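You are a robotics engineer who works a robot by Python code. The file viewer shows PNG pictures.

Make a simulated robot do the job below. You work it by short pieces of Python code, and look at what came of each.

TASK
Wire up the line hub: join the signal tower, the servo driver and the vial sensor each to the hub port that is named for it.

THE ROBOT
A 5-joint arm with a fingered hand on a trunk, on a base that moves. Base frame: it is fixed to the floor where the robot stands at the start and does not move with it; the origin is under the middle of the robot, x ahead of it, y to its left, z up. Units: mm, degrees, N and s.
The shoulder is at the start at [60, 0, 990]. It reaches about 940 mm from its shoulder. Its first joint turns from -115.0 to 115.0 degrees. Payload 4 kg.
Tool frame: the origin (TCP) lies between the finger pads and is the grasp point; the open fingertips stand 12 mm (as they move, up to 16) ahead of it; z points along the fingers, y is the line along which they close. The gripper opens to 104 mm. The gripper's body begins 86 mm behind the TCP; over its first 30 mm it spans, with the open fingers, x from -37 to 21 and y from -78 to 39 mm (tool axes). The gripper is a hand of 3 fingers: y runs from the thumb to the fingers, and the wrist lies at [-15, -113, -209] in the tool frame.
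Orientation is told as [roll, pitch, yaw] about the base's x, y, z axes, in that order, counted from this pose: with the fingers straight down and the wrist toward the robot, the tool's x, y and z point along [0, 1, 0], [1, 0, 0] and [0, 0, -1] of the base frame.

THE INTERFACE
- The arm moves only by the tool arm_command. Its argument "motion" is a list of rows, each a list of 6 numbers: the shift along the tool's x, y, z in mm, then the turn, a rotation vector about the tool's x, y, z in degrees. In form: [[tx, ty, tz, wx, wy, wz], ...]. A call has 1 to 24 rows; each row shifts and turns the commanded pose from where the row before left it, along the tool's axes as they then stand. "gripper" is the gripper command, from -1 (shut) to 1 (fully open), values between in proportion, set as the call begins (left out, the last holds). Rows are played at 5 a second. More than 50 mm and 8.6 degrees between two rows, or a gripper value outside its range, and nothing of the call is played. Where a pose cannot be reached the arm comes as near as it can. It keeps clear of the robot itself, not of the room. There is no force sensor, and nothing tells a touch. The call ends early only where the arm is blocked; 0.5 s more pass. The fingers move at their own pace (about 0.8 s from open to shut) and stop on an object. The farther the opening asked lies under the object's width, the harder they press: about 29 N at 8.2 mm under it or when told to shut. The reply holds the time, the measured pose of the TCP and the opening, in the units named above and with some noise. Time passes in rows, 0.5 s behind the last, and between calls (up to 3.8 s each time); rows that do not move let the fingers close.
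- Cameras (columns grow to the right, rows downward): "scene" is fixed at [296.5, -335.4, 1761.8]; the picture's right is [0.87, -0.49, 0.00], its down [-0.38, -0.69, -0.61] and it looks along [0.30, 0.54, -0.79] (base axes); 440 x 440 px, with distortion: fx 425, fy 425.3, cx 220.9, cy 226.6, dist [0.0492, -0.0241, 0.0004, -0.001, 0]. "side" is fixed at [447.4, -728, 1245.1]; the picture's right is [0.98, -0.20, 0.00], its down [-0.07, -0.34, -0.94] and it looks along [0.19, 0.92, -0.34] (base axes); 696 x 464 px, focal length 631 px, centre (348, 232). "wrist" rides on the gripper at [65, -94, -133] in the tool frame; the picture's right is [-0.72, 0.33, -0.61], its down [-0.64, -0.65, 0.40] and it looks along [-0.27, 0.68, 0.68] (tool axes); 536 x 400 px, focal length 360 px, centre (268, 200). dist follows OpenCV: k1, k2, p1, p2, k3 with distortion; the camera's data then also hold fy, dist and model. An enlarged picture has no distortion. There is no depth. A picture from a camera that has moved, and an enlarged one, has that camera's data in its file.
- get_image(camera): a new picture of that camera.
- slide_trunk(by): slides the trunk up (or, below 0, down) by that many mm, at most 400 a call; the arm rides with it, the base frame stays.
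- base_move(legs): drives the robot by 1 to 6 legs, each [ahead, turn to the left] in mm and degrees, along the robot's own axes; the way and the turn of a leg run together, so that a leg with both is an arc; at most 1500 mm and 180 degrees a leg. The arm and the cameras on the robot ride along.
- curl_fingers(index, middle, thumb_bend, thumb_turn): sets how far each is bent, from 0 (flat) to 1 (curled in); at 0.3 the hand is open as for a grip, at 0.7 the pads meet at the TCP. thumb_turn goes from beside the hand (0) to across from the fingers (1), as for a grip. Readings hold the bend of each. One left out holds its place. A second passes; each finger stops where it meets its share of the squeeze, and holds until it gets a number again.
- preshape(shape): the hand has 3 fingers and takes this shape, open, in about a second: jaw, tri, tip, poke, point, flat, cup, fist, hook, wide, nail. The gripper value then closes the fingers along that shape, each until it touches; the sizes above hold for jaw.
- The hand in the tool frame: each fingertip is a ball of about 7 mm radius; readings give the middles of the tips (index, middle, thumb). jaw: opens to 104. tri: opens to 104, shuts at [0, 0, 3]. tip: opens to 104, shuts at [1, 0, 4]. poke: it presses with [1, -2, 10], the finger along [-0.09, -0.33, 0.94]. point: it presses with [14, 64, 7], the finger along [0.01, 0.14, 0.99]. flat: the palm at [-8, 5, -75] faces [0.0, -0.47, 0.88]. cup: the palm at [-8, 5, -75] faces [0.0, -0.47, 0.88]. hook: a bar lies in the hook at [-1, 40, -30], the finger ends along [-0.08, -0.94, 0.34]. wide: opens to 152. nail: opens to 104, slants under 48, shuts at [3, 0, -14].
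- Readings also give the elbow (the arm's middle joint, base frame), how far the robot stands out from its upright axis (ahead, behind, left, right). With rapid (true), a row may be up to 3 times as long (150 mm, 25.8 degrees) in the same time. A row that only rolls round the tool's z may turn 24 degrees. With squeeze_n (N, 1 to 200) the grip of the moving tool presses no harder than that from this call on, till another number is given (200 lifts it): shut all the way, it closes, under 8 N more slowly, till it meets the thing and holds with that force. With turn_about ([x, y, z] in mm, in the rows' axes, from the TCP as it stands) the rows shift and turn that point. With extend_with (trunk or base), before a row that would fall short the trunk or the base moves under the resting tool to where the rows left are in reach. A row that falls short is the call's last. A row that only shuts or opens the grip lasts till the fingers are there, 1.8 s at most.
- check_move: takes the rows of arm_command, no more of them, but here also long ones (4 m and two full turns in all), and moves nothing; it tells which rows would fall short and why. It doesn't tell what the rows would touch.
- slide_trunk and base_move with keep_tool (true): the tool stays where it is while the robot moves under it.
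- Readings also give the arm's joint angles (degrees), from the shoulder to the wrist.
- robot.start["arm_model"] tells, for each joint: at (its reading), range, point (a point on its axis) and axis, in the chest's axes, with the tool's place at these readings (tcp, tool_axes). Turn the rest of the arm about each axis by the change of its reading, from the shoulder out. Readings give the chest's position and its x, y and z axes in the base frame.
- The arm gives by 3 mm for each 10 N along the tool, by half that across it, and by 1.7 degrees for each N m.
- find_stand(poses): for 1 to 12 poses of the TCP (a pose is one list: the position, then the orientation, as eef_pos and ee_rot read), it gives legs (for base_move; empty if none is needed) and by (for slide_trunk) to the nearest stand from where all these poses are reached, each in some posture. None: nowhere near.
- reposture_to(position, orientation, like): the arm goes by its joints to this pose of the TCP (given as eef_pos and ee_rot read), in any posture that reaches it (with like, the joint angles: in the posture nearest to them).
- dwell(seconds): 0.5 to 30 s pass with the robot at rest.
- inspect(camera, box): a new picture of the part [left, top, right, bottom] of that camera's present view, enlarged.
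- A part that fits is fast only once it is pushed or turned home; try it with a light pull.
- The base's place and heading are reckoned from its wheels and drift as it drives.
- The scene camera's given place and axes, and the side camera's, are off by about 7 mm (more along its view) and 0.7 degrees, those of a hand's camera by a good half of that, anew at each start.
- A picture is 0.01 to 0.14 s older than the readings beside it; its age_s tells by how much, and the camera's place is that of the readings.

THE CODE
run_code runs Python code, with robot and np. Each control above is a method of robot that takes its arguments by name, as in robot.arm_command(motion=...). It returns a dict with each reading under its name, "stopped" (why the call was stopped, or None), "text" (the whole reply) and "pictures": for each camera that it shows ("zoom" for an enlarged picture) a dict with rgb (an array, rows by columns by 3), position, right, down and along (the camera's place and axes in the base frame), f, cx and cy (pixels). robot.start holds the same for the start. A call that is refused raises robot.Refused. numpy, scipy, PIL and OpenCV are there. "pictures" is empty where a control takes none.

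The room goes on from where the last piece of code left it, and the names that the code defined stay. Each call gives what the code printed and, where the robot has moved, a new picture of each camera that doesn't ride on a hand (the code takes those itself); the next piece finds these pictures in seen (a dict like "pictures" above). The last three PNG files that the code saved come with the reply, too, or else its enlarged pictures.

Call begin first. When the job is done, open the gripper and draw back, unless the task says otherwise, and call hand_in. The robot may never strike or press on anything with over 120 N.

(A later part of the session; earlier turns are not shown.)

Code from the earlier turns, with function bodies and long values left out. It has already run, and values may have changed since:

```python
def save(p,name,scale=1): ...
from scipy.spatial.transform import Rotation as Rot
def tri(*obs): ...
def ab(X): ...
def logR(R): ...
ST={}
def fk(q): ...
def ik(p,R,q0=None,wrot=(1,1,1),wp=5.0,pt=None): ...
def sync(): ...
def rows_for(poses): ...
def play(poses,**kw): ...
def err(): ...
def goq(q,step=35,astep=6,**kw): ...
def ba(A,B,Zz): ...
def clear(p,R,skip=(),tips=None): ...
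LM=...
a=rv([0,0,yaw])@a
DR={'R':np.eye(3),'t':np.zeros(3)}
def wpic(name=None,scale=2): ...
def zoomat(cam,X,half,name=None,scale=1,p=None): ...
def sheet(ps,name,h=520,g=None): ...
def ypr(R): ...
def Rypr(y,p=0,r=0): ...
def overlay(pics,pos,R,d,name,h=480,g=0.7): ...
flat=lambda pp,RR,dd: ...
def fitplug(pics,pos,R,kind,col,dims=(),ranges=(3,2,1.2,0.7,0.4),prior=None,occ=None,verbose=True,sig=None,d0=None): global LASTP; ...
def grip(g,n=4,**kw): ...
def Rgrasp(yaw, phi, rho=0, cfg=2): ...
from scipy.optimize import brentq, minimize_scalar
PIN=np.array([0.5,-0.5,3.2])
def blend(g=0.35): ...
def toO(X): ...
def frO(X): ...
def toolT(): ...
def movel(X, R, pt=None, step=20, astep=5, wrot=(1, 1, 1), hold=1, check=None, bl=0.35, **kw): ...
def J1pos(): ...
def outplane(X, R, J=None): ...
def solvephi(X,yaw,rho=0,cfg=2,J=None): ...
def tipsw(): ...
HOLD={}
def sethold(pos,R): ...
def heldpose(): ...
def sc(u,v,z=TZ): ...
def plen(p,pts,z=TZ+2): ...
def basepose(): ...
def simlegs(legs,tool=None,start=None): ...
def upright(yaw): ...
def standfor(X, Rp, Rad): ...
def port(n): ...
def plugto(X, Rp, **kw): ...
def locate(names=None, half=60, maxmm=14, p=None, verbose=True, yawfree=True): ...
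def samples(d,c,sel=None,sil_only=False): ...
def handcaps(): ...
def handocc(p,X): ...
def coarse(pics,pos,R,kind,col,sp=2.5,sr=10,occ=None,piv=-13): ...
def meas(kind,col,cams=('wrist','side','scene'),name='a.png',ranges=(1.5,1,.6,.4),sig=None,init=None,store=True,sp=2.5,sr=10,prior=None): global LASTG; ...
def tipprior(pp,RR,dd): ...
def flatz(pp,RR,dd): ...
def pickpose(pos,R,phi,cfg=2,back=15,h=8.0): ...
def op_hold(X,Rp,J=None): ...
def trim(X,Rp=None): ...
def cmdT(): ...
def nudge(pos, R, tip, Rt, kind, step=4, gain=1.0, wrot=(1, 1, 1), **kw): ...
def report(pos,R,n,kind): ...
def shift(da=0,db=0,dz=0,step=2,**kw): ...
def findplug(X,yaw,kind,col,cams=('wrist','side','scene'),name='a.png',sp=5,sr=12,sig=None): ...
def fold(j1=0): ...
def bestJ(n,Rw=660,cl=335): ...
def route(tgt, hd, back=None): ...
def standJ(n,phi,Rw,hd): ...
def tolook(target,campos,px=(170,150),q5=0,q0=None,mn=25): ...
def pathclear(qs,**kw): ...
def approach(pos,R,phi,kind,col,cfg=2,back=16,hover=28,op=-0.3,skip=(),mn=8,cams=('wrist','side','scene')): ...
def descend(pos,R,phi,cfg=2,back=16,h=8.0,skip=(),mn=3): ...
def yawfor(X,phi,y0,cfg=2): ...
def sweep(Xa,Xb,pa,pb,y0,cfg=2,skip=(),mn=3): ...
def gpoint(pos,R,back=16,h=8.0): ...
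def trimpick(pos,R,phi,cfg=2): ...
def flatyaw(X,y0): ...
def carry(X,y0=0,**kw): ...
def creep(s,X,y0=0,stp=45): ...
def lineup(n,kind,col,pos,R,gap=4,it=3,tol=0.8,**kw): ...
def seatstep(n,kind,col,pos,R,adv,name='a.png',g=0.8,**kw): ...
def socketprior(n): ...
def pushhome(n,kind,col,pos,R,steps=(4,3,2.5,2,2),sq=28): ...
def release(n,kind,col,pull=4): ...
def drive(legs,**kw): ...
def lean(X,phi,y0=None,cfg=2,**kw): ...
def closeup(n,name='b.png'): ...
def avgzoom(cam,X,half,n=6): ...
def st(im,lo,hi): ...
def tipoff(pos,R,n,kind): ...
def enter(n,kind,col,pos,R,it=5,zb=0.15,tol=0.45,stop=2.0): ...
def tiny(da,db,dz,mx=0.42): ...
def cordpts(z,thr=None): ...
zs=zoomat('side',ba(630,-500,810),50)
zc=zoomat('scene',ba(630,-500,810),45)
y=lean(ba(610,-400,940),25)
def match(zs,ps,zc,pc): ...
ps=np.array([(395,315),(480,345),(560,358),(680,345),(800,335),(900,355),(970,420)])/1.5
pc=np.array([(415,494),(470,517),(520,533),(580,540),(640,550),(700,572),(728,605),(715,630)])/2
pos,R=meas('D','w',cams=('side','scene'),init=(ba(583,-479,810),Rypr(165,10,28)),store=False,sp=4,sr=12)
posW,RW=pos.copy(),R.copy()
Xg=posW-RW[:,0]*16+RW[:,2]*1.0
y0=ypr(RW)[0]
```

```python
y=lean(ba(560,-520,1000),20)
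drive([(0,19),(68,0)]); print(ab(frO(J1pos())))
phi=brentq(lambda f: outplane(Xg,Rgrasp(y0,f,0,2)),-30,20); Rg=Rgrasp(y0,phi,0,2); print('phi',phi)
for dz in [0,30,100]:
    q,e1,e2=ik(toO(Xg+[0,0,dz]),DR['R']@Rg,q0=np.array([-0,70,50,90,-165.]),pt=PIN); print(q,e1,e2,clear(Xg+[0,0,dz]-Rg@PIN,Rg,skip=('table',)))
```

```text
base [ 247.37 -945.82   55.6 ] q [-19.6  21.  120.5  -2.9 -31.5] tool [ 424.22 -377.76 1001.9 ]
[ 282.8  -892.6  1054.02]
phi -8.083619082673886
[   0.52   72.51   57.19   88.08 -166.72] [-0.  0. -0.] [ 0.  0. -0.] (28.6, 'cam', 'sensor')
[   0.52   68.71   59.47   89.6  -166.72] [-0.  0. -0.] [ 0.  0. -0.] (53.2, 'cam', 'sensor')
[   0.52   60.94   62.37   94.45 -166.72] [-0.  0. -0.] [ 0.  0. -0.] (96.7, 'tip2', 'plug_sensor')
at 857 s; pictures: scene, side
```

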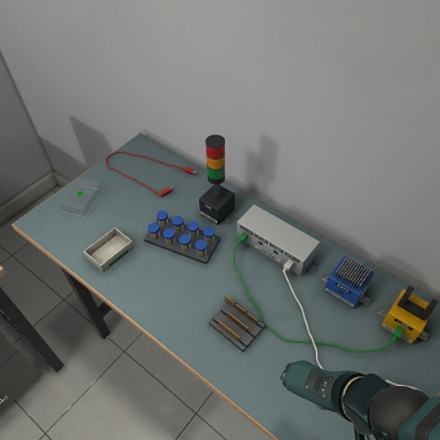

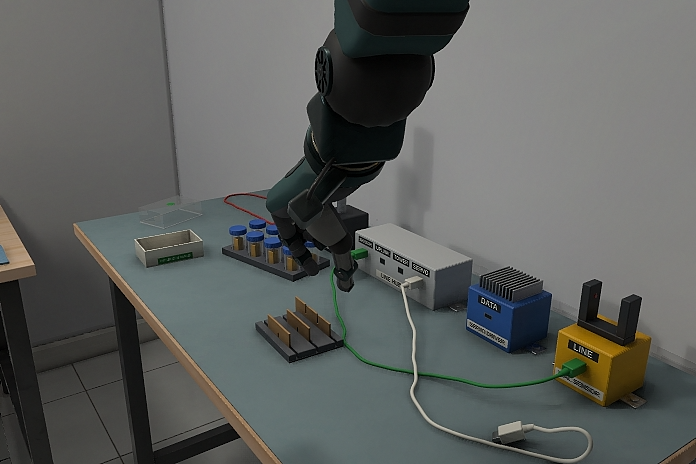

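```python
y=lean(ba(600,-400,950),25); locate(); locate()
def goq_safe(q,mn=15,skip=(),**kw):
    sync(); qa=ST['q'].copy()
    c=min(clear(*[(frO(p),DR['R'].T@R) for p,R in[fk(qa+(np.array(q)-qa)*t)]][0],skip=skip) for t in np.linspace(0.05,1,25)); print('clear',c)
    if c[0]<mn: raise Exception('clear')
    return goq(q,**kw)
phi=brentq(lambda f: outplane(Xg,Rgrasp(y0,f,0,2)),-30,20); Rg=Rgrasp(y0,phi,0,2); print('phi',phi)
q,e1,e2=ik(toO(Xg+[0,0,130]),DR['R']@Rg,q0=np.array([-0,70,50,90,-165.]),pt=PIN); print(q)
grip(-0.35,squeeze_n=13)
goq_safe(q); sync()
movel(Xg+[0,0,35],Rg,check=(15,('table',)))
pos,R=meas('D','w',init=(posW,RW),store=False,sp=3,sr=3); print(ab(pos),ypr(R))
wpic('b.png');
```

```text
locate ['pUPLINK', 'pTOWER', 'lSENSOR', 'lUPLINK', 'pservo', 'ptower'] shift [-3.64  0.07  0.09] yaw 0.15 res [0.11 0.31 0.25 0.3  0.75 0.92]
locate ['pUPLINK', 'pTOWER', 'lSENSOR', 'lUPLINK', 'pservo', 'ptower'] shift [0.06 0.09 0.04] yaw 0.01 res [0.1  0.22 0.28 0.27 0.46 0.85]
phi -8.129093283874093
[   0.3    57.65   63.45   96.66 -166.64]
clear (78.3, 'tip2', 'sensor')
fit [ 585.61 -475.95  806.8 ] ypr [133.56  26.2   -2.84] n [60, 126, 92] inl 0.85 sd [0.36 0.36 0.55 0.75 0.3  0.32] sh [ 0.29 -1.2   0.16 -0.   -0.23 -0.17] {}
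[ 585.61 -475.95  806.8 ] [133.56  26.2   -2.84]
at 868 s; pictures: scene, side, a.png, b.png
```

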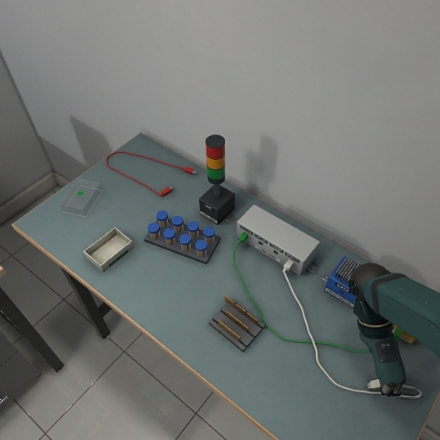

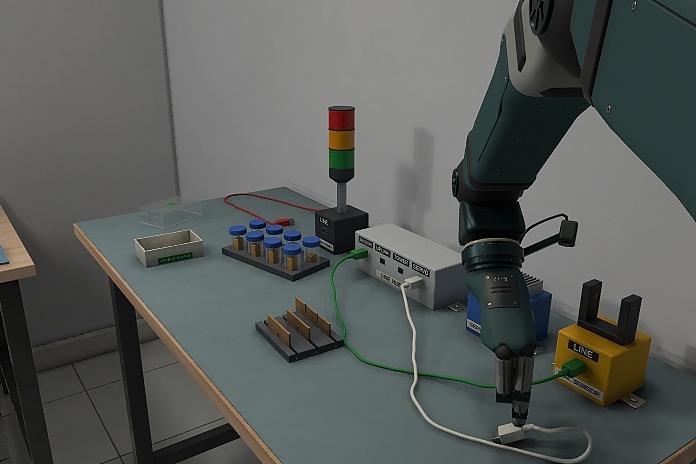

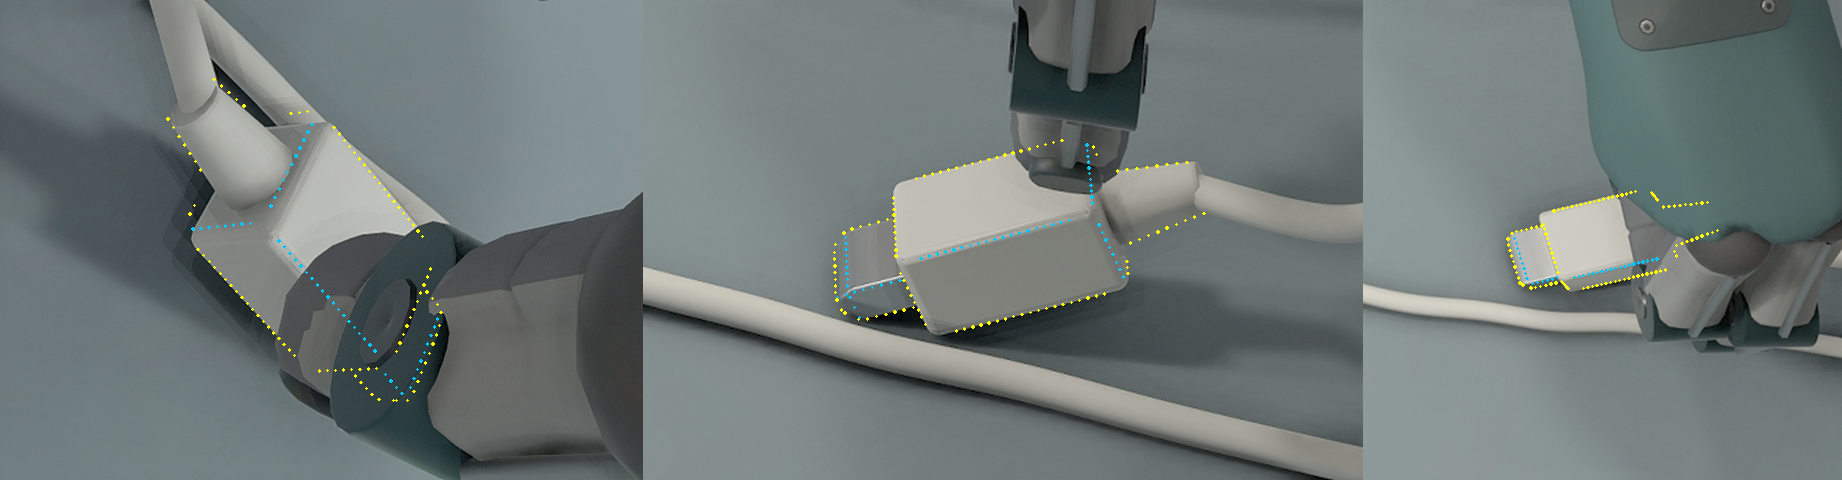

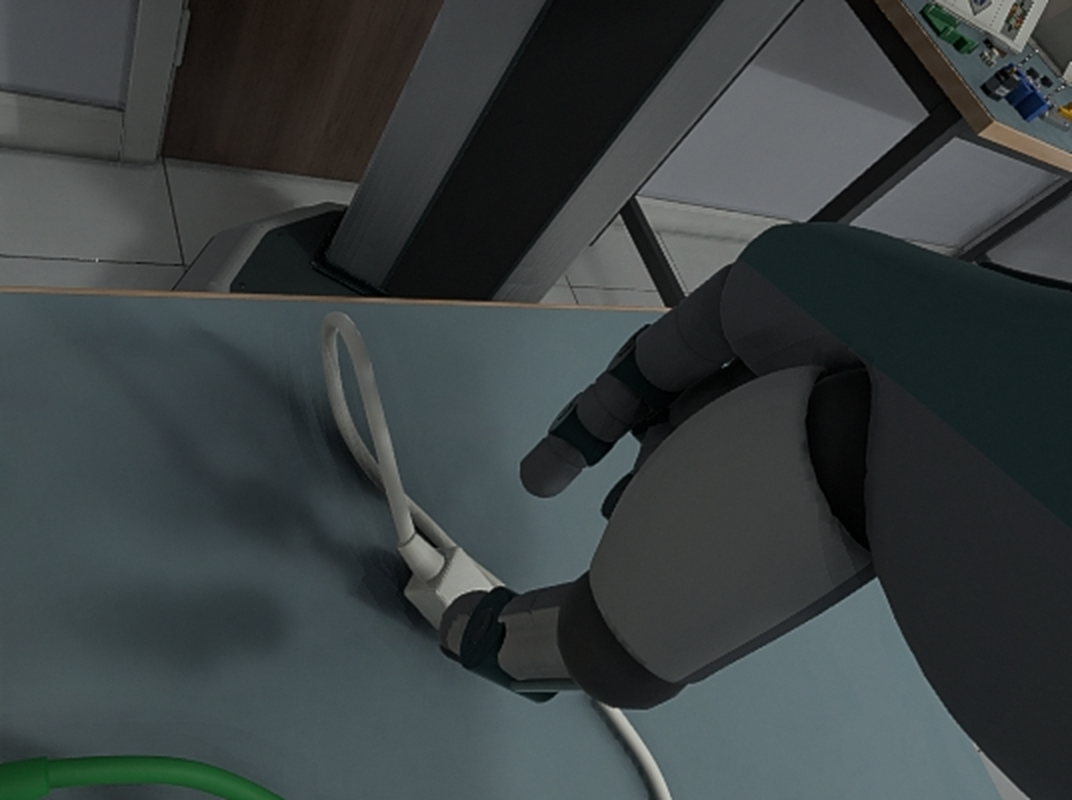

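```python
posW,RW=pos.copy(),R.copy(); y0=ypr(RW)[0]
Xg=posW-RW[:,0]*16.5+RW[:,2]*0.8
phi=brentq(lambda f: outplane(Xg,Rgrasp(y0,f,0,2)),-30,20); Rg=Rgrasp(y0,phi,0,2); print('phi',phi)
movel(Xg+[0,0,8],Rg,step=8,check=(8,('table',))); movel(Xg,Rg,step=4,check=(8,('table',)))
print('tips',np.array([RW.T@(t-posW) for t in [frO(ST['p']+ST['R']@tt) for tt in ST['tips']]]),err())
z=[zoomat('wrist',Xg,70),zoomat('side',Xg,30)]
sheet(z,'b.png',500,g=.7)
```

```text
phi -8.821913690393153
tips [[-16.01  25.2    0.28]
 [-24.43  -5.59  51.15]
 [-16.75 -24.09  -1.16]] (array([ 0.4, -0.8, -0.6]), array([-0. , -0.1, -0.1]))
at 870 s; pictures: scene, side, b.png
```

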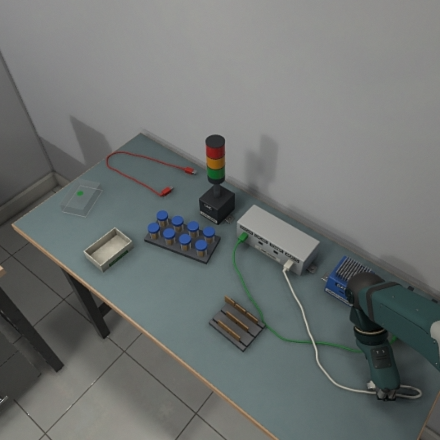

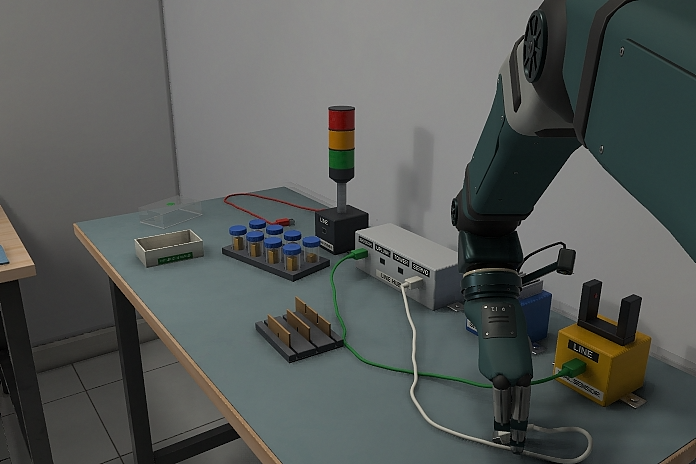

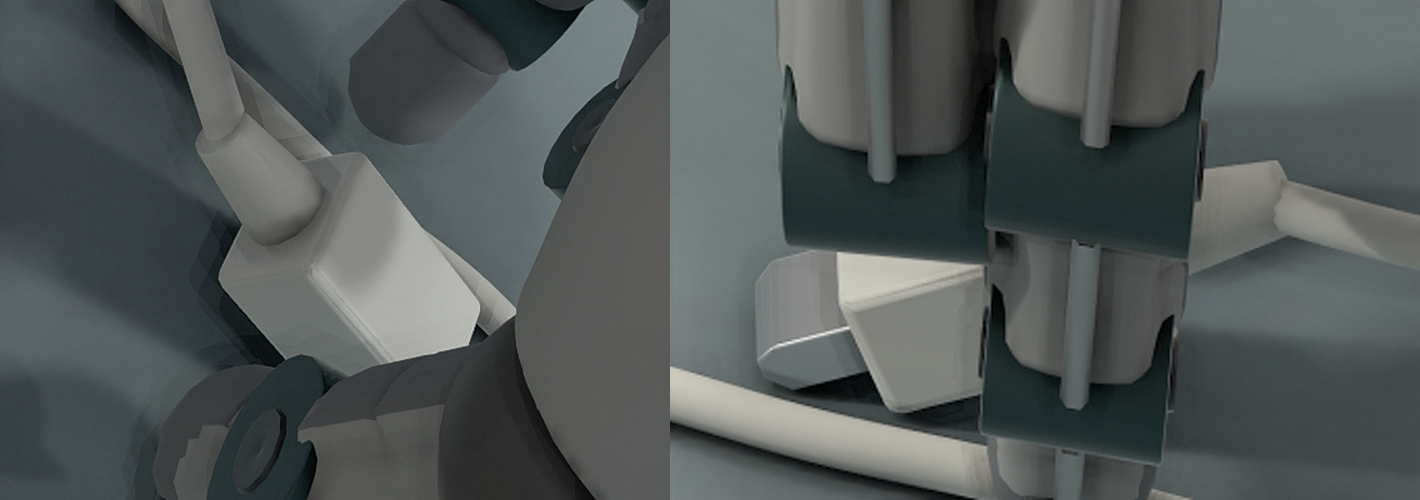

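```python
movel(Xg+[0,0,1.2],Rg,step=4); sethold(posW,RW)
r=grip(-1,n=8,squeeze_n=13); print(r['finger_gap'],ST['tips'])
pos,R=meas('D','w',sr=4,sp=2,prior=tipprior,name=None); print(ab(pos),ypr(R))
shift(0,0,15,step=5)
pos,R=meas('D','w',sr=6,sp=2,prior=tipprior); print(ab(pos),ypr(R))
```

```text
10.6 [[  0.4  11.5   3.3]
 [ -8.6  -1.8 -59.3]
 [  0.5 -13.3   3. ]]
fit [ 585.63 -476.12  806.94] ypr [133.66  27.53  -4.16] n [34, 70, 63] inl 0.89 sd [0.35 0.33 0.52 1.13 0.37 0.43] sh [ 0.05  0.16 -0.02  0.08 -0.   -0.25] {}
 in hand [-16.12  -0.04   9.86] tilt [  1.63 -18.46  -4.5 ] tips in plug [-17.71  11.49   1.83 -17.99 -13.25   0.23]
[ 585.63 -476.12  806.94] [133.66  27.53  -4.16]
fit [ 585.31 -475.86  821.49] ypr [134.14  27.14  -2.35] n [46, 70, 59] inl 0.92 sd [0.35 0.33 0.51 1.09 0.29 0.33] sh [-0.22 -1.53 -0.09  0.15 -0.12 -0.29] {}
 in hand [-14.    -0.61  10.24] tilt [  1.5  -18.09  -2.82] tips in plug [-15.71  12.17   2.69 -16.17 -12.61   1.78]
[ 585.31 -475.86  821.49] [134.14  27.14  -2.35]
at 874 s; pictures: scene, side, a.png
```

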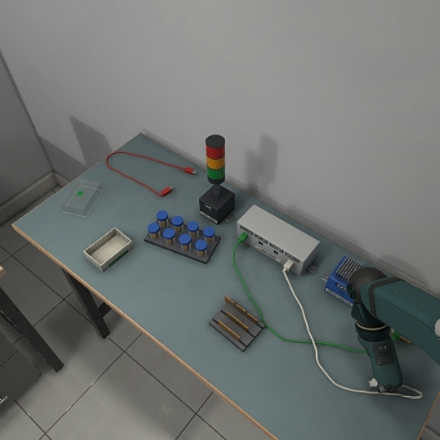

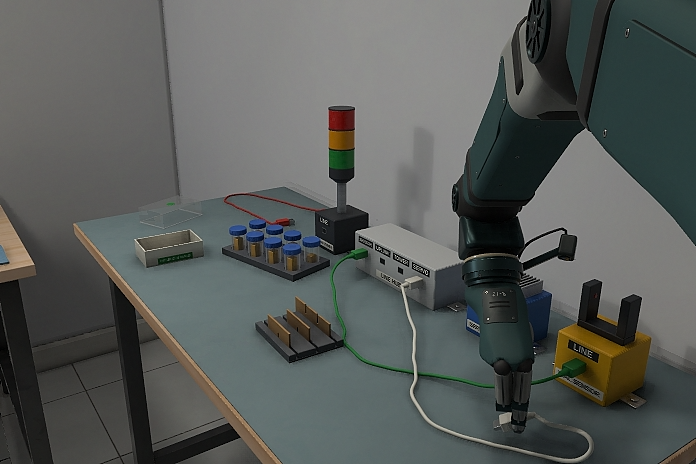

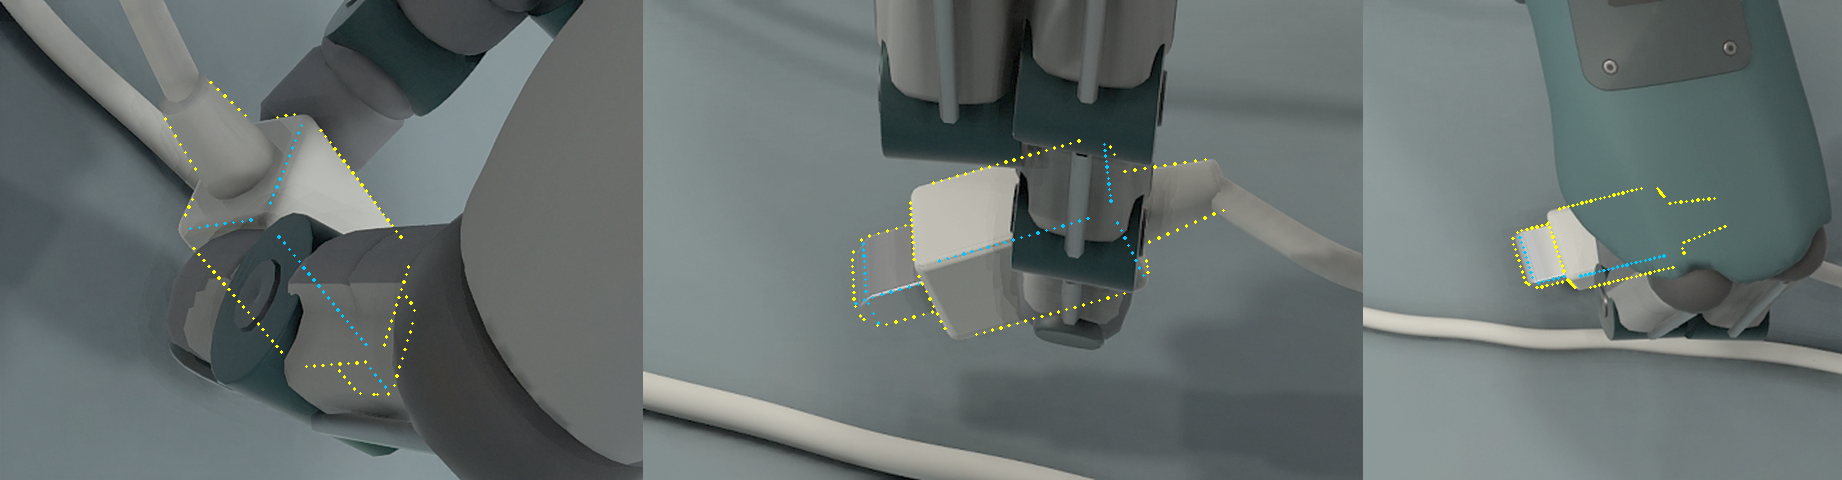

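```python
def swing(Xs,q1,ts=(0,1),n=10,mn=12,skip=()):
    # keep the pinch point on the way to Xs while the tool's orientation goes by joints to that of q1
    sync(); q0=ST['q'].copy(); X0=frO(ST['p']+ST['R']@PIN); poses=[]; q=q0
    for t in np.linspace(0,1,n+1)[1:]:
        tt=ts[0]+(ts[1]-ts[0])*t; Rk=fk(q0+(np.array(q1)-q0)*tt)[1]
        q,e1,e2=ik(toO(X0+(Xs-X0)*t),Rk,q0=q,pt=PIN); assert np.linalg.norm(e1)<1.5,(q,e1); poses.append(fk(q))
    c=min(clear(frO(p),DR['R'].T@RR,skip=skip) for p,RR in poses); print('clear',c); assert c[0]>mn
    rw=np.array(rows_for(poses)); print(np.linalg.norm(rw[:,:3],axis=1).max(),np.linalg.norm(rw[:,3:],axis=1).max())
    play(poses+poses[-1:]); sync()
Xs=ba(600,-490,875)
yy=yawfor(Xs,20,0,2); q1,e1,e2=ik(toO(Xs),DR['R']@Rgrasp(yy,20,0,2),q0=np.array([0,40,100,10,-35.]),pt=PIN); print(yy,q1,e1,e2)
shift(0,0,25,step=10)
swing(ba(598,-488,870),q1,(0,0.5),n=18)
pos,R=meas('D','w',sr=8,sp=2.5,prior=tipprior); print(ab(pos),ypr(R))
```

```text
-13.22133884281362 [  3.13  36.88 124.3  -22.54 -31.16] [ 0. -0. -0.] [0. 0. 0.]
clear (48.4, 'tip0', 'table')
0.7851713925072357 4.416409264252492
fit [ 611.08 -476.5   865.66] ypr [ 43.45  22.93 -40.78] n [5, 36, 12] inl 0.96 sd [0.46 0.57 0.62 1.43 1.65 0.57] sh [-0.47  0.05 -0.16  0.03  0.05 -0.04] {}
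 in hand [-15.33  -1.19  12.32] tilt [  0.82 -30.75  -0.18] tips in plug [-17.96  12.92  -0.26 -19.52 -12.46  -0.01]
[ 611.08 -476.5   865.66] [ 43.45  22.93 -40.78]
at 880 s; pictures: scene, side, a.png
```

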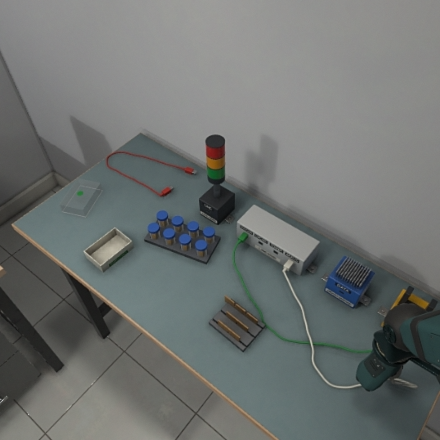

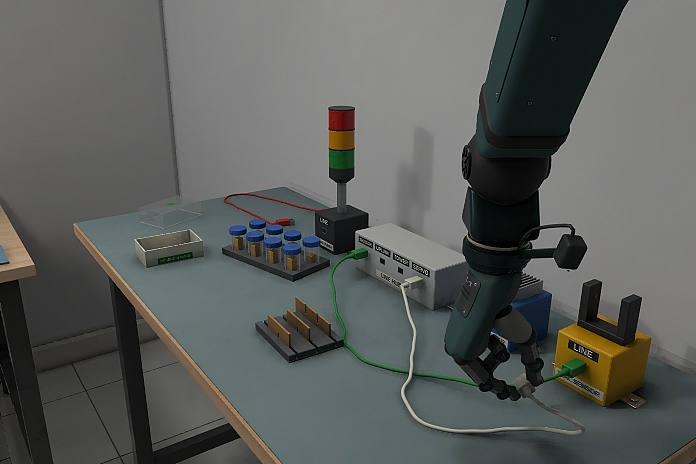

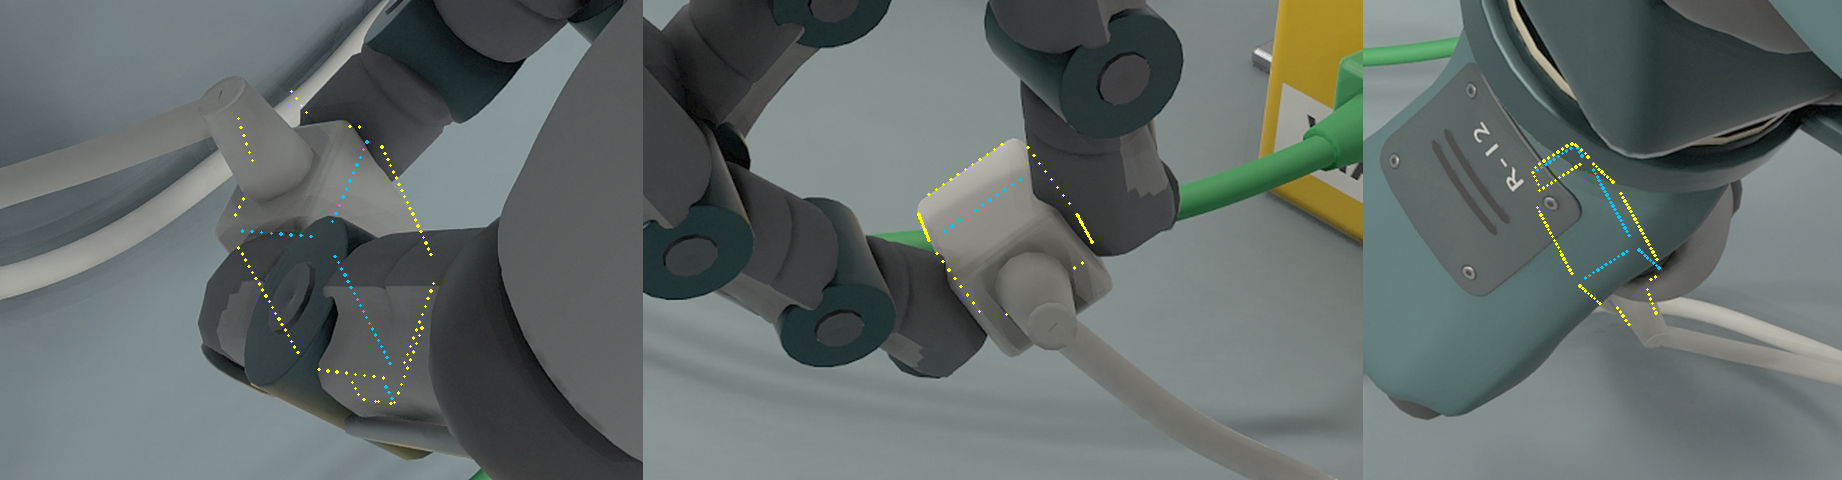

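```python
Xs=ba(615,-430,885)
yy=yawfor(Xs,22,0,2); q1,e1,e2=ik(toO(Xs),DR['R']@Rgrasp(yy,22,0,2),q0=np.array([0,40,100,10,-35.]),pt=PIN); print(yy,q1,e1,e2)
swing(Xs,q1,(0,1),n=20)
HOLD['R']=(Rot.from_euler('ZYX',[1,-22,-2],degrees=True).as_matrix().T@np.diag([-1,1,-1])); HOLD['p']=PIN+HOLD['R']@np.array([16,0,-1.5])
pos,R=meas('D','w',sr=10,sp=2.5,prior=tipprior); print(ab(pos),ypr(R))
wpic('b.png');
```

```text
-8.503545342754132 [  0.43  40.11 113.8  -16.14 -33.87] [ 0. -0. -0.] [0. 0. 0.]
clear (57.4, 'tip0', 'table')
3.123572956546875 3.768673737024678
fit [ 634.3  -433.69  882.88] ypr [-7.02 -2.92 -1.76] n [26, 53, 16] inl 0.98 sd [0.45 0.56 0.6  1.84 0.62 0.73] sh [-0.15  0.38 -0.15  0.05 -0.27 -0.36] {}
 in hand [-18.83  -2.57  10.82] tilt [  2.08 -18.93  -1.67] tips in plug [-20.24  14.59   1.26 -20.35 -10.43   1.4 ]
[ 634.3  -433.69  882.88] [-7.02 -2.92 -1.76]
at 885 s; pictures: scene, side, a.png, b.png
```

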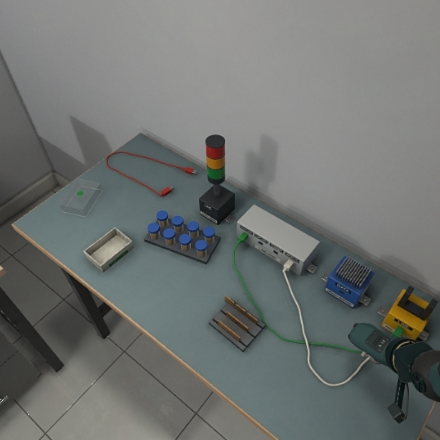

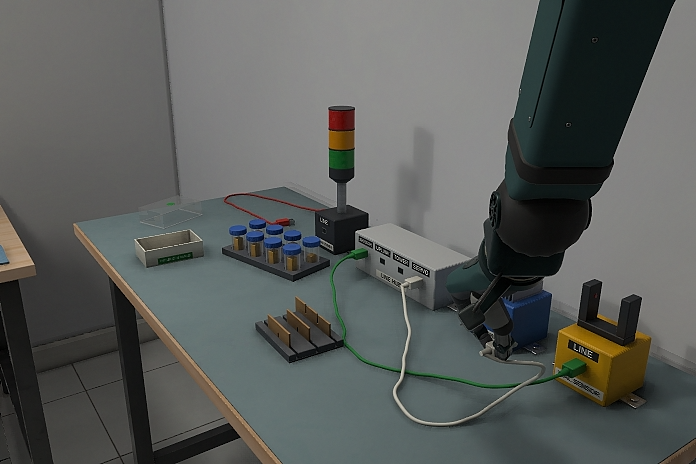

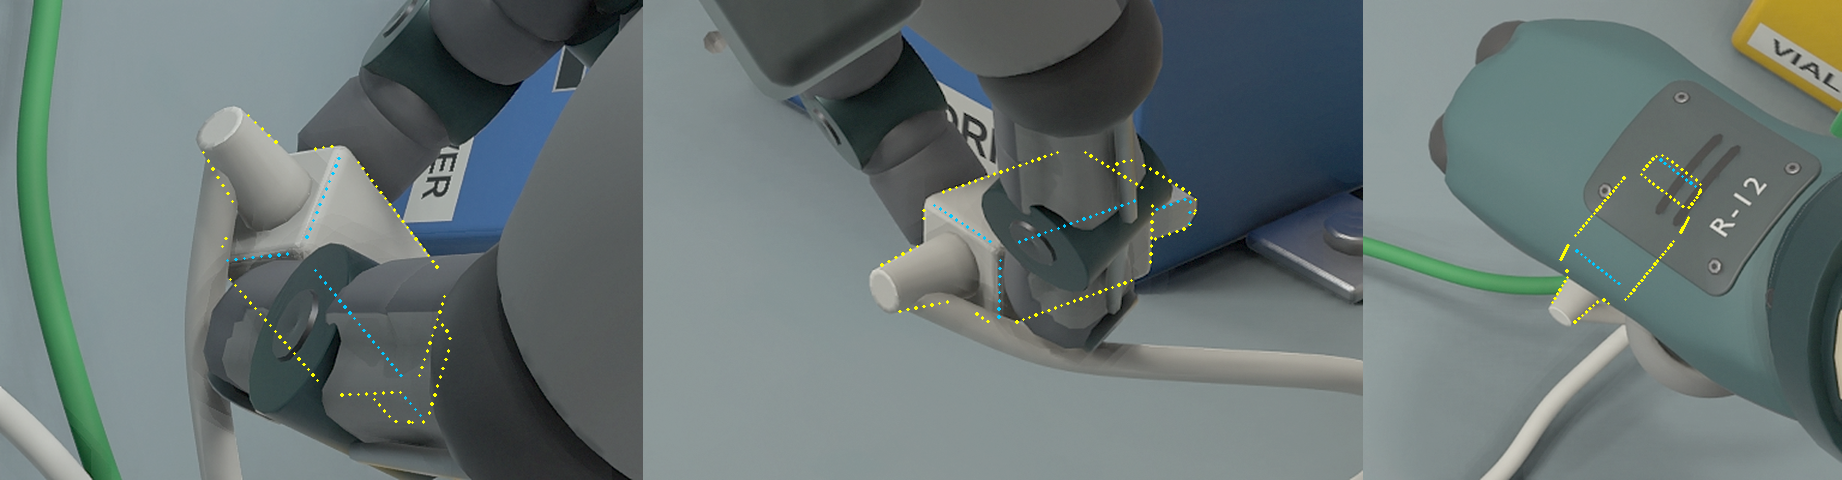

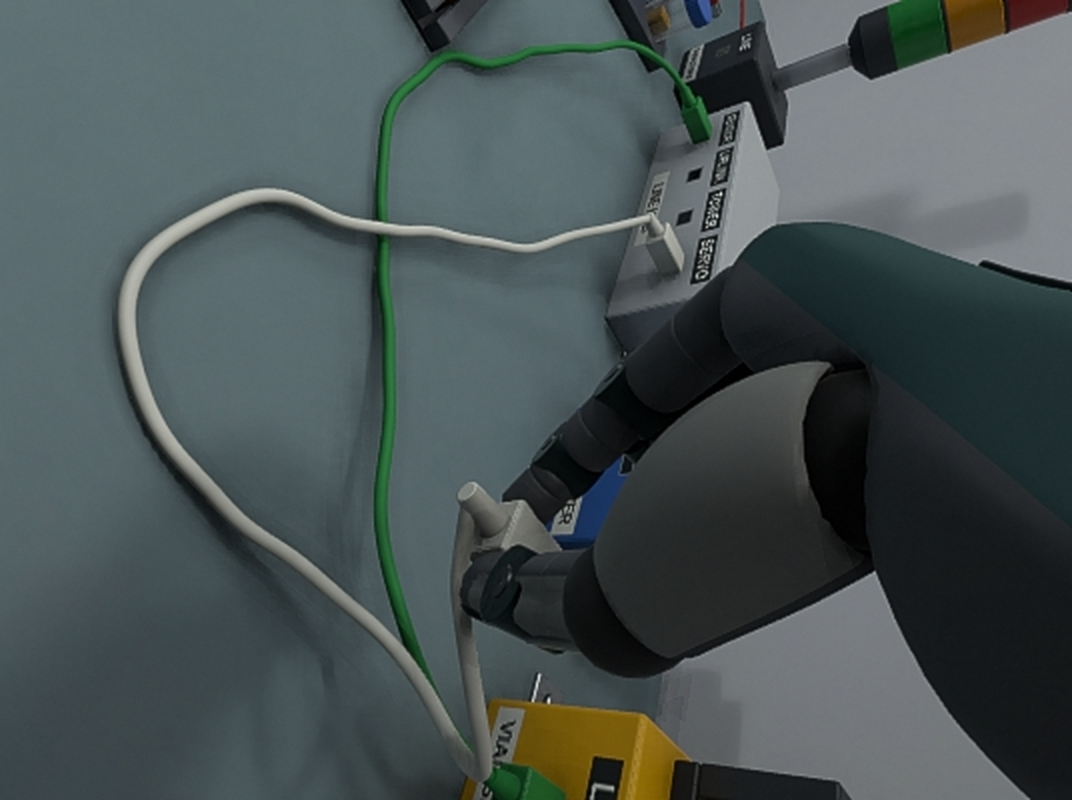

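```python
y=carry(ba(660,-370,885),-8,step=10,check=(12,())); y=carry(ba(675,-310,865),y,step=10,check=(12,())); print(y)
pos,R=meas('D','w',sr=6,sp=3,prior=tipprior); print(ab(pos),ypr(R))
wpic('b.png');
```

```text
-7.8545147208940005
fit [ 674.89 -309.84  864.66] ypr [-7.56 -0.04 -0.34] n [33, 62, 31] inl 0.98 sd [0.41 0.55 0.57 1.46 0.44 0.6 ] sh [ 0.04 -0.01 -0.03  0.08 -0.17 -0.22] {}
 in hand [-18.12  -1.57  10.75] tilt [  2.45 -19.14  -2.26] tips in plug [-19.54  13.61   1.45 -19.73 -11.41   1.35]
[ 674.89 -309.84  864.66] [-7.56 -0.04 -0.34]
at 888 s; pictures: scene, side, a.png, b.png
```

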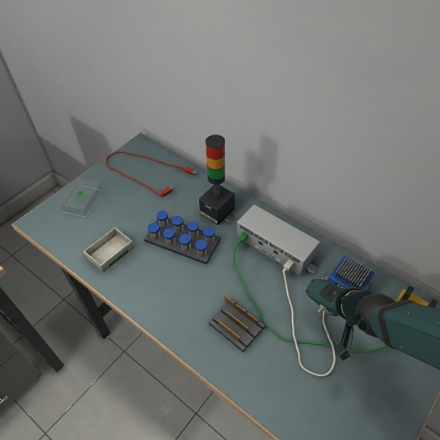

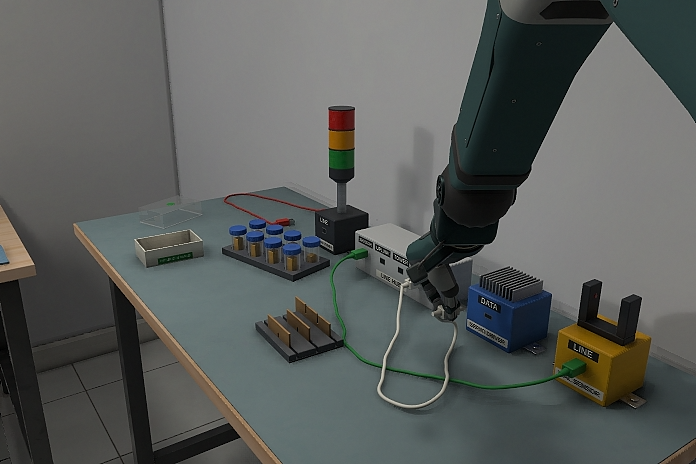

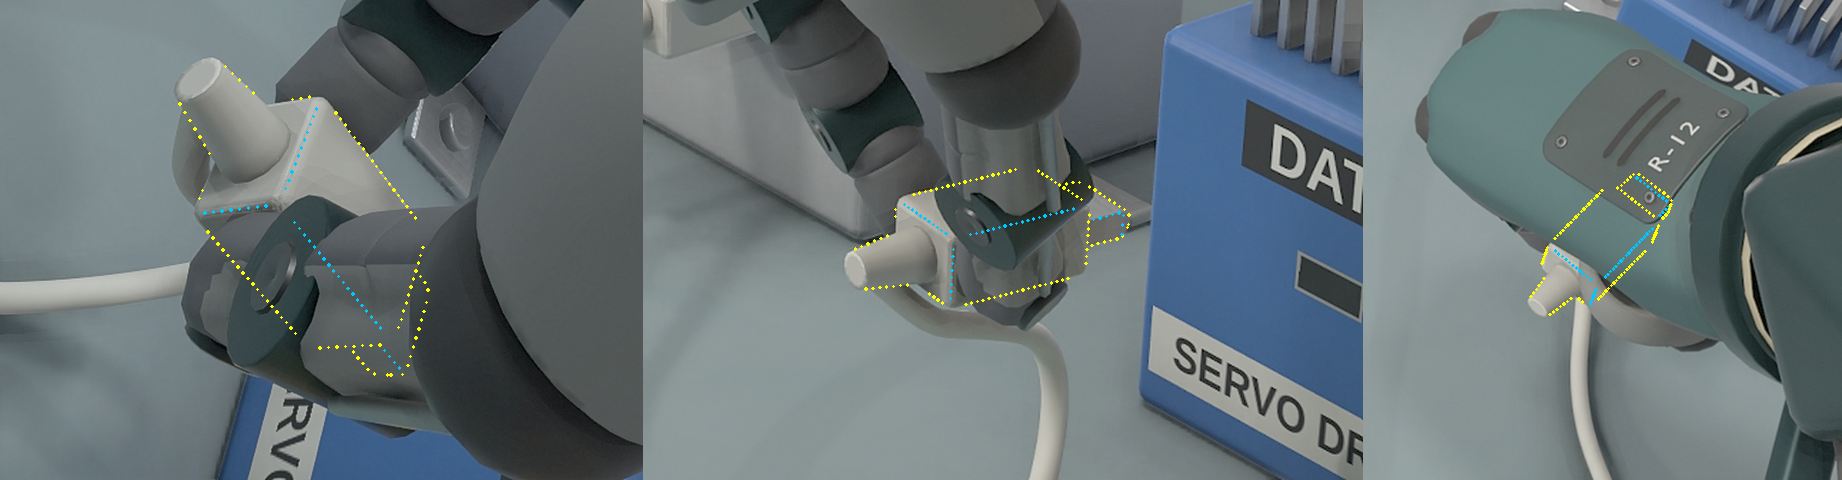

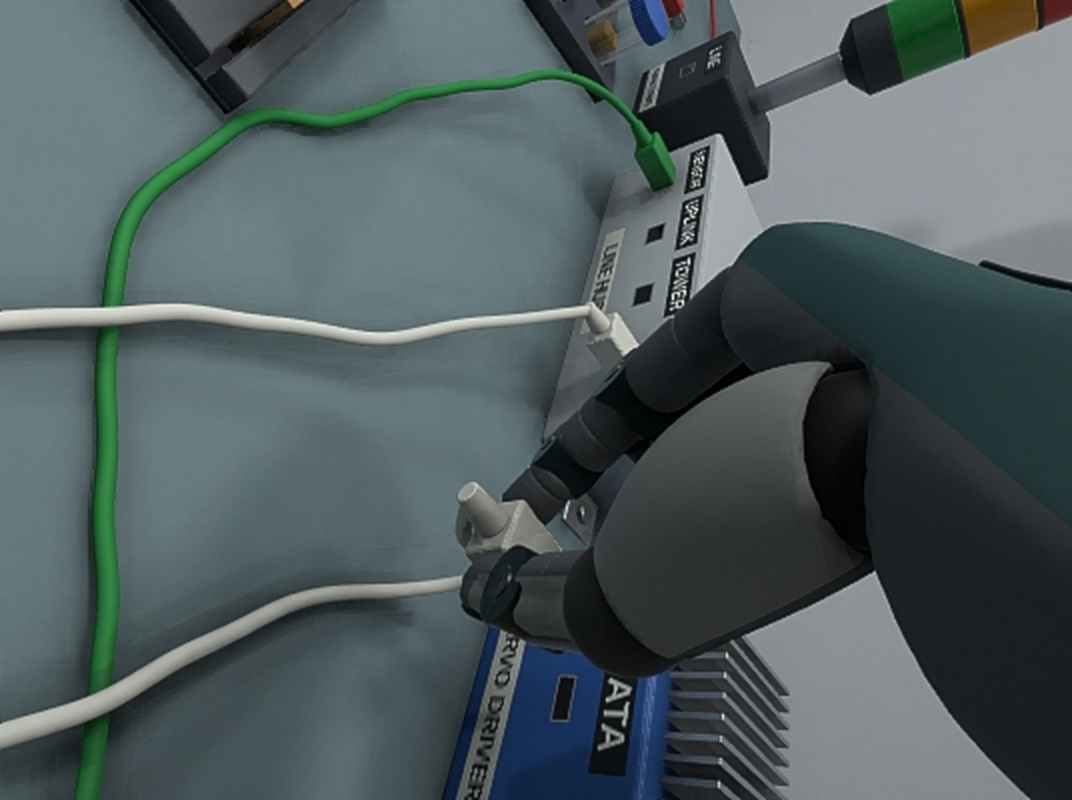

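```python
Xin=port('servo')-a*6
J=standfor(Xin,Rypr(0),600); print(J)
hd=42; B=J-60*np.array([np.cos(np.radians(hd)),np.sin(np.radians(hd))]); legs=route(B,hd,back=False); print(legs)
y=carry(ba(645,-335,885),y,step=10,check=(12,()))
Xp=frO(ST['p']+ST['R']@PIN); print(ab(Xp))
simlegs(legs,tool=ab(Xp))
Ru=upright(85); print(np.degrees(np.linalg.norm(logR(Ru@toolT()[1].T)))/57.3, ik(toO(Xp),DR['R']@Ru,pt=PIN))
```

```text
gamma 65.7 J1 [ 396.72 -982.59] wrist [ 643.63 -435.75 1043.56]
[ 396.72 -982.59]
[(0, np.float64(-92.40272602962048)), (np.float64(129.80081678542982), 0), (0, np.float64(78.96762059335896))]
[ 623.76 -333.55  886.3 ]
end [  352.13 -1022.74    42.  ] min dist {'tabletop': 369, 'legR': 410, 'rwall': 432} J1 7..110 R 658..759
42.96113300041206 (array([ -3.31,  79.75,  24.98,  75.27, -26.19]), array([ 0., -0., -0.]), array([-0., -0.,  0.]))
at 890 s; pictures: scene, side
```

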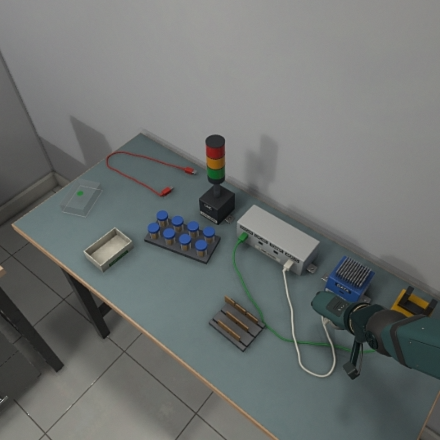

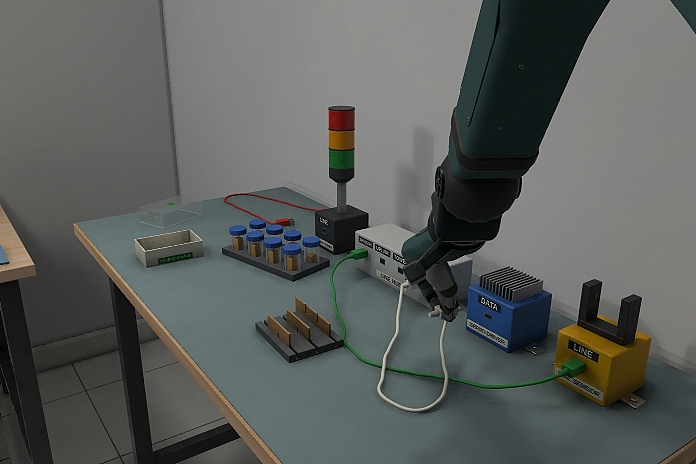

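```python
J=standfor(Xin,Rypr(0),555)
hd=52; B=J-60*np.array([np.cos(np.radians(hd)),np.sin(np.radians(hd))]); legs=route(B,hd,back=False); print(legs)
Xp=ba(605,-385,895); simlegs(legs,tool=ab(Xp))
movel(Xp,upright(85),step=10,astep=4,check=(15,())); sync()
drive(legs,keep_tool=True); print(ab(frO(J1pos())),ST['r']['finger_gap'])
```

```text
gamma 65.7 J1 [ 415.24 -941.58] wrist [ 643.63 -435.75 1043.56]
[(0, np.float64(-74.22093404654827)), (np.float64(137.18272586647402), 0), (0, np.float64(70.78582861028673))]
end [ 378.3  -988.86   52.  ] min dist {'tabletop': 369, 'legR': 408} J1 5..94 R 588..652
base [ 378.19 -988.35   50.64] q [-19.9  59.1  64.1  56.8 -14.8] tool [ 603.05 -382.08  898.4 ]
[ 413.63 -939.3  1054.4 ] 10.8
at 917 s; pictures: scene, side
```

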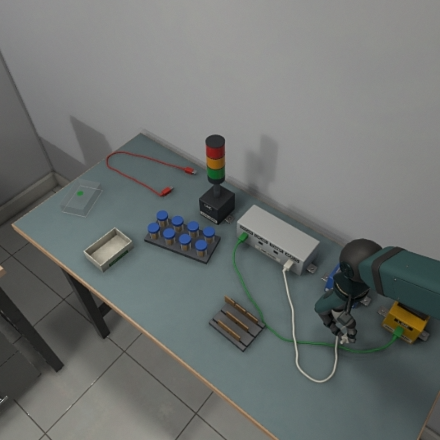

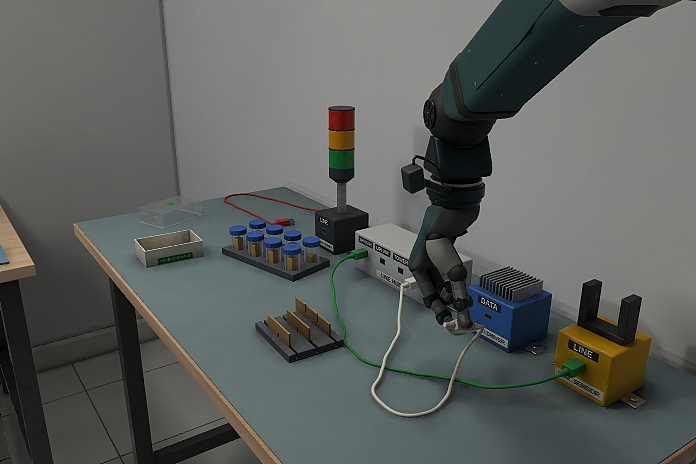

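```python
y=carry(ba(630,-370,895),0,step=10,astep=4,check=(12,())); print(y)
locate(); locate()
y=carry(ba(690,-318,850),y,step=10,check=(8,())); print(y)
pos,R=meas('D','w',sr=6,sp=3,prior=tipprior); report(pos,R,'servo','D'); print(op_hold(Xin,Rypr(0)))
Rt=Rypr(0)@HOLD['R'].T; print(clear(port('servo')-Rt@HOLD['p'],Rt))
wpic('b.png');
```

```text
5.6855588611739085
locate ['ptower'] shift [ 4.98 -0.9  -0.16] yaw -1.43 res [0.48]
locate ['ptower'] shift [ 0.04  0.11 -0.17] yaw -0.36 res [0.51]
4.745858409213654
fit [ 682.81 -316.62  848.93] ypr [ 2.99 -0.52  2.88] n [31, 47, 33] inl 0.87 sd [0.55 0.72 0.77 1.98 1.25 1.22] sh [ 0.09 -1.12  0.35 -0.01  0.02  0.19] {}
 in hand [-10.75  -0.09   8.74] tilt [ -0.49 -18.87   0.82] tips in plug [-12.35  11.56   1.38 -11.69 -13.42   2.55]
  tip-port (a,b,z) [-35.8    2.31   7.88]  face gap 45.4 ypr [ 2.99 -0.52  2.88]
-0.5553328859108877
(4.5, 'tip2', 'servo')
at 922 s; pictures: scene, side, a.png, b.png
```

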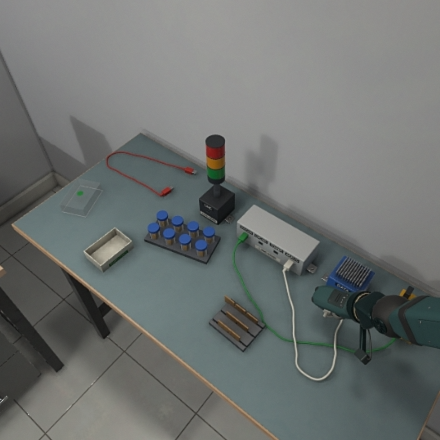

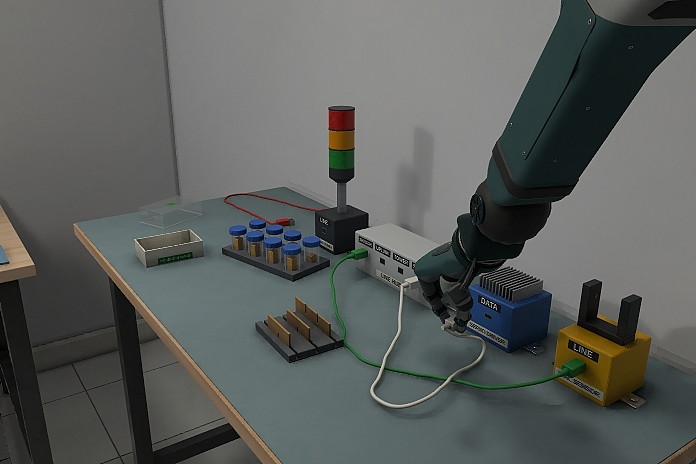

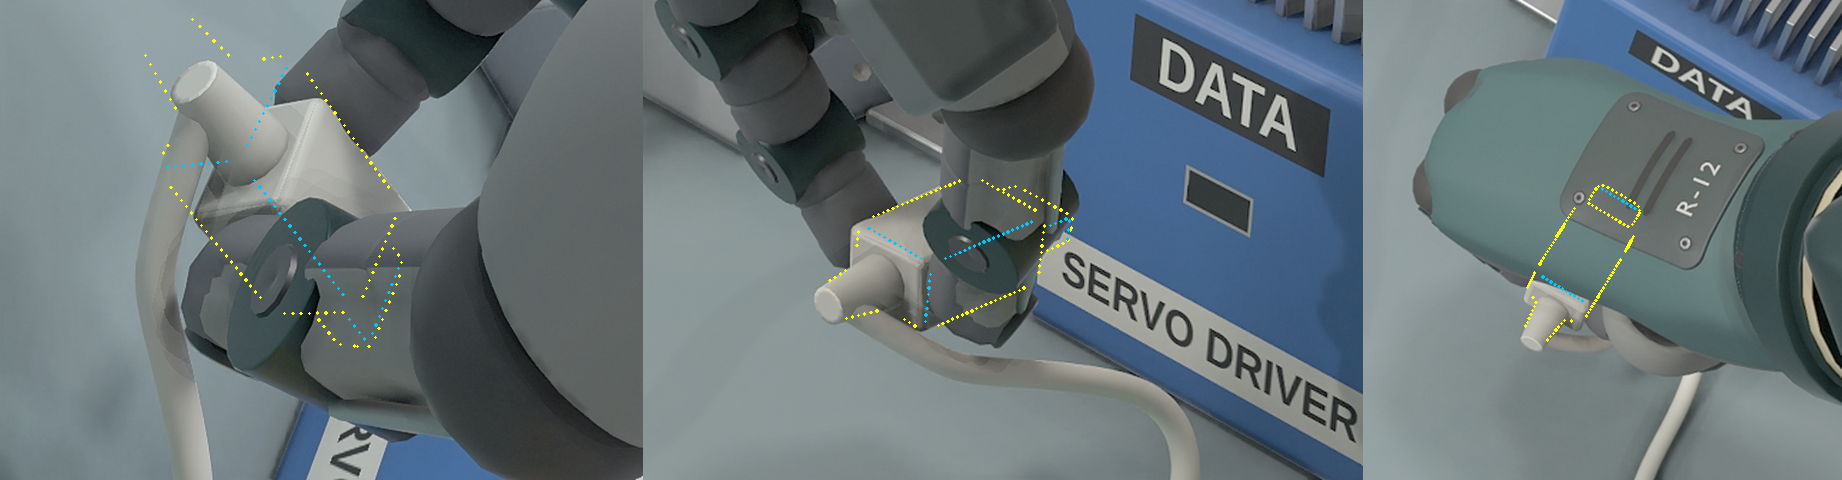

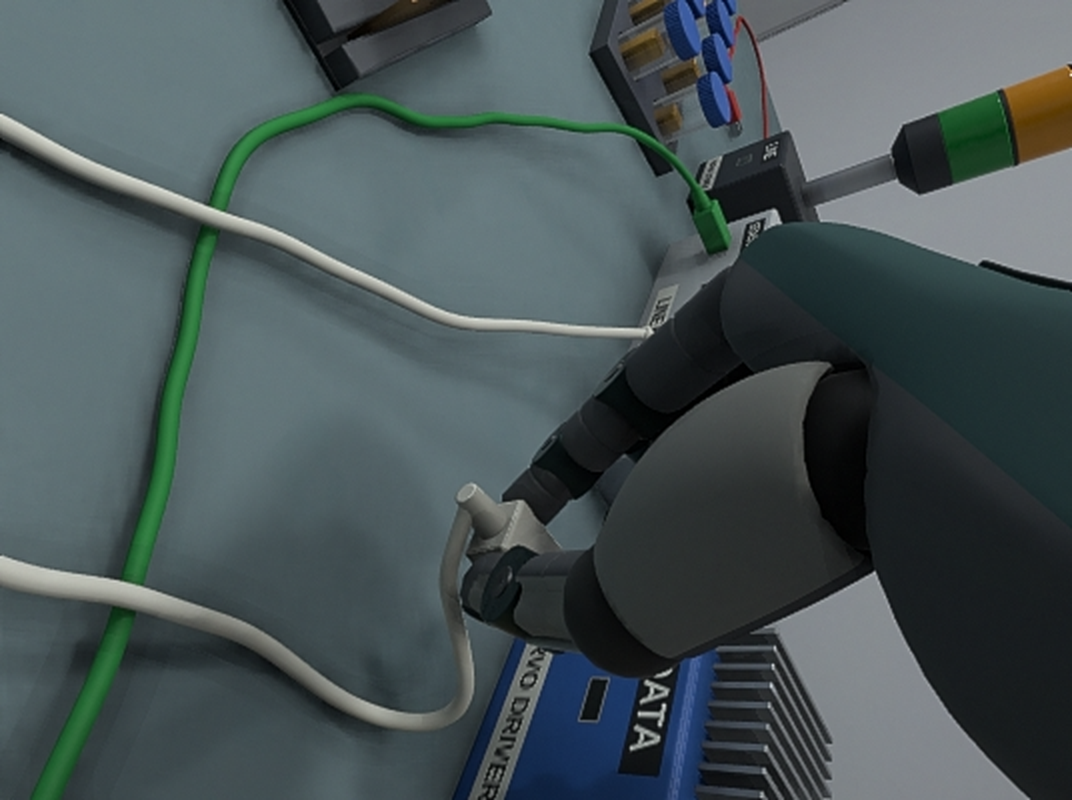

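```python
print(list(LM))
HOLD['R']=(Rot.from_euler('ZYX',[2.4,-19.1,-2.2],degrees=True).as_matrix().T@np.diag([-1,1,-1])); HOLD['p']=np.array([-18.1,-1.57,10.75])
y=carry(ba(660,-400,900),y,step=10,check=(8,()))
locate(maxmm=20); locate()
wpic('b.png');
```

```text
['pSENSOR', 'pUPLINK', 'pTOWER', 'pSERVO', 'lSENSOR', 'lUPLINK', 'lTOWER', 'lSERVO', 'pservo', 'psensor', 'ptower']
locate ['pUPLINK', 'lSENSOR', 'ptower'] shift [1.27 0.99 0.71] yaw 1.63 res [0.18 0.22 1.  ]
locate ['pUPLINK', 'lSENSOR', 'ptower'] shift [0.07 0.16 0.68] yaw 0.02 res [0.16 0.28 0.89]
at 924 s; pictures: scene, side, b.png
```

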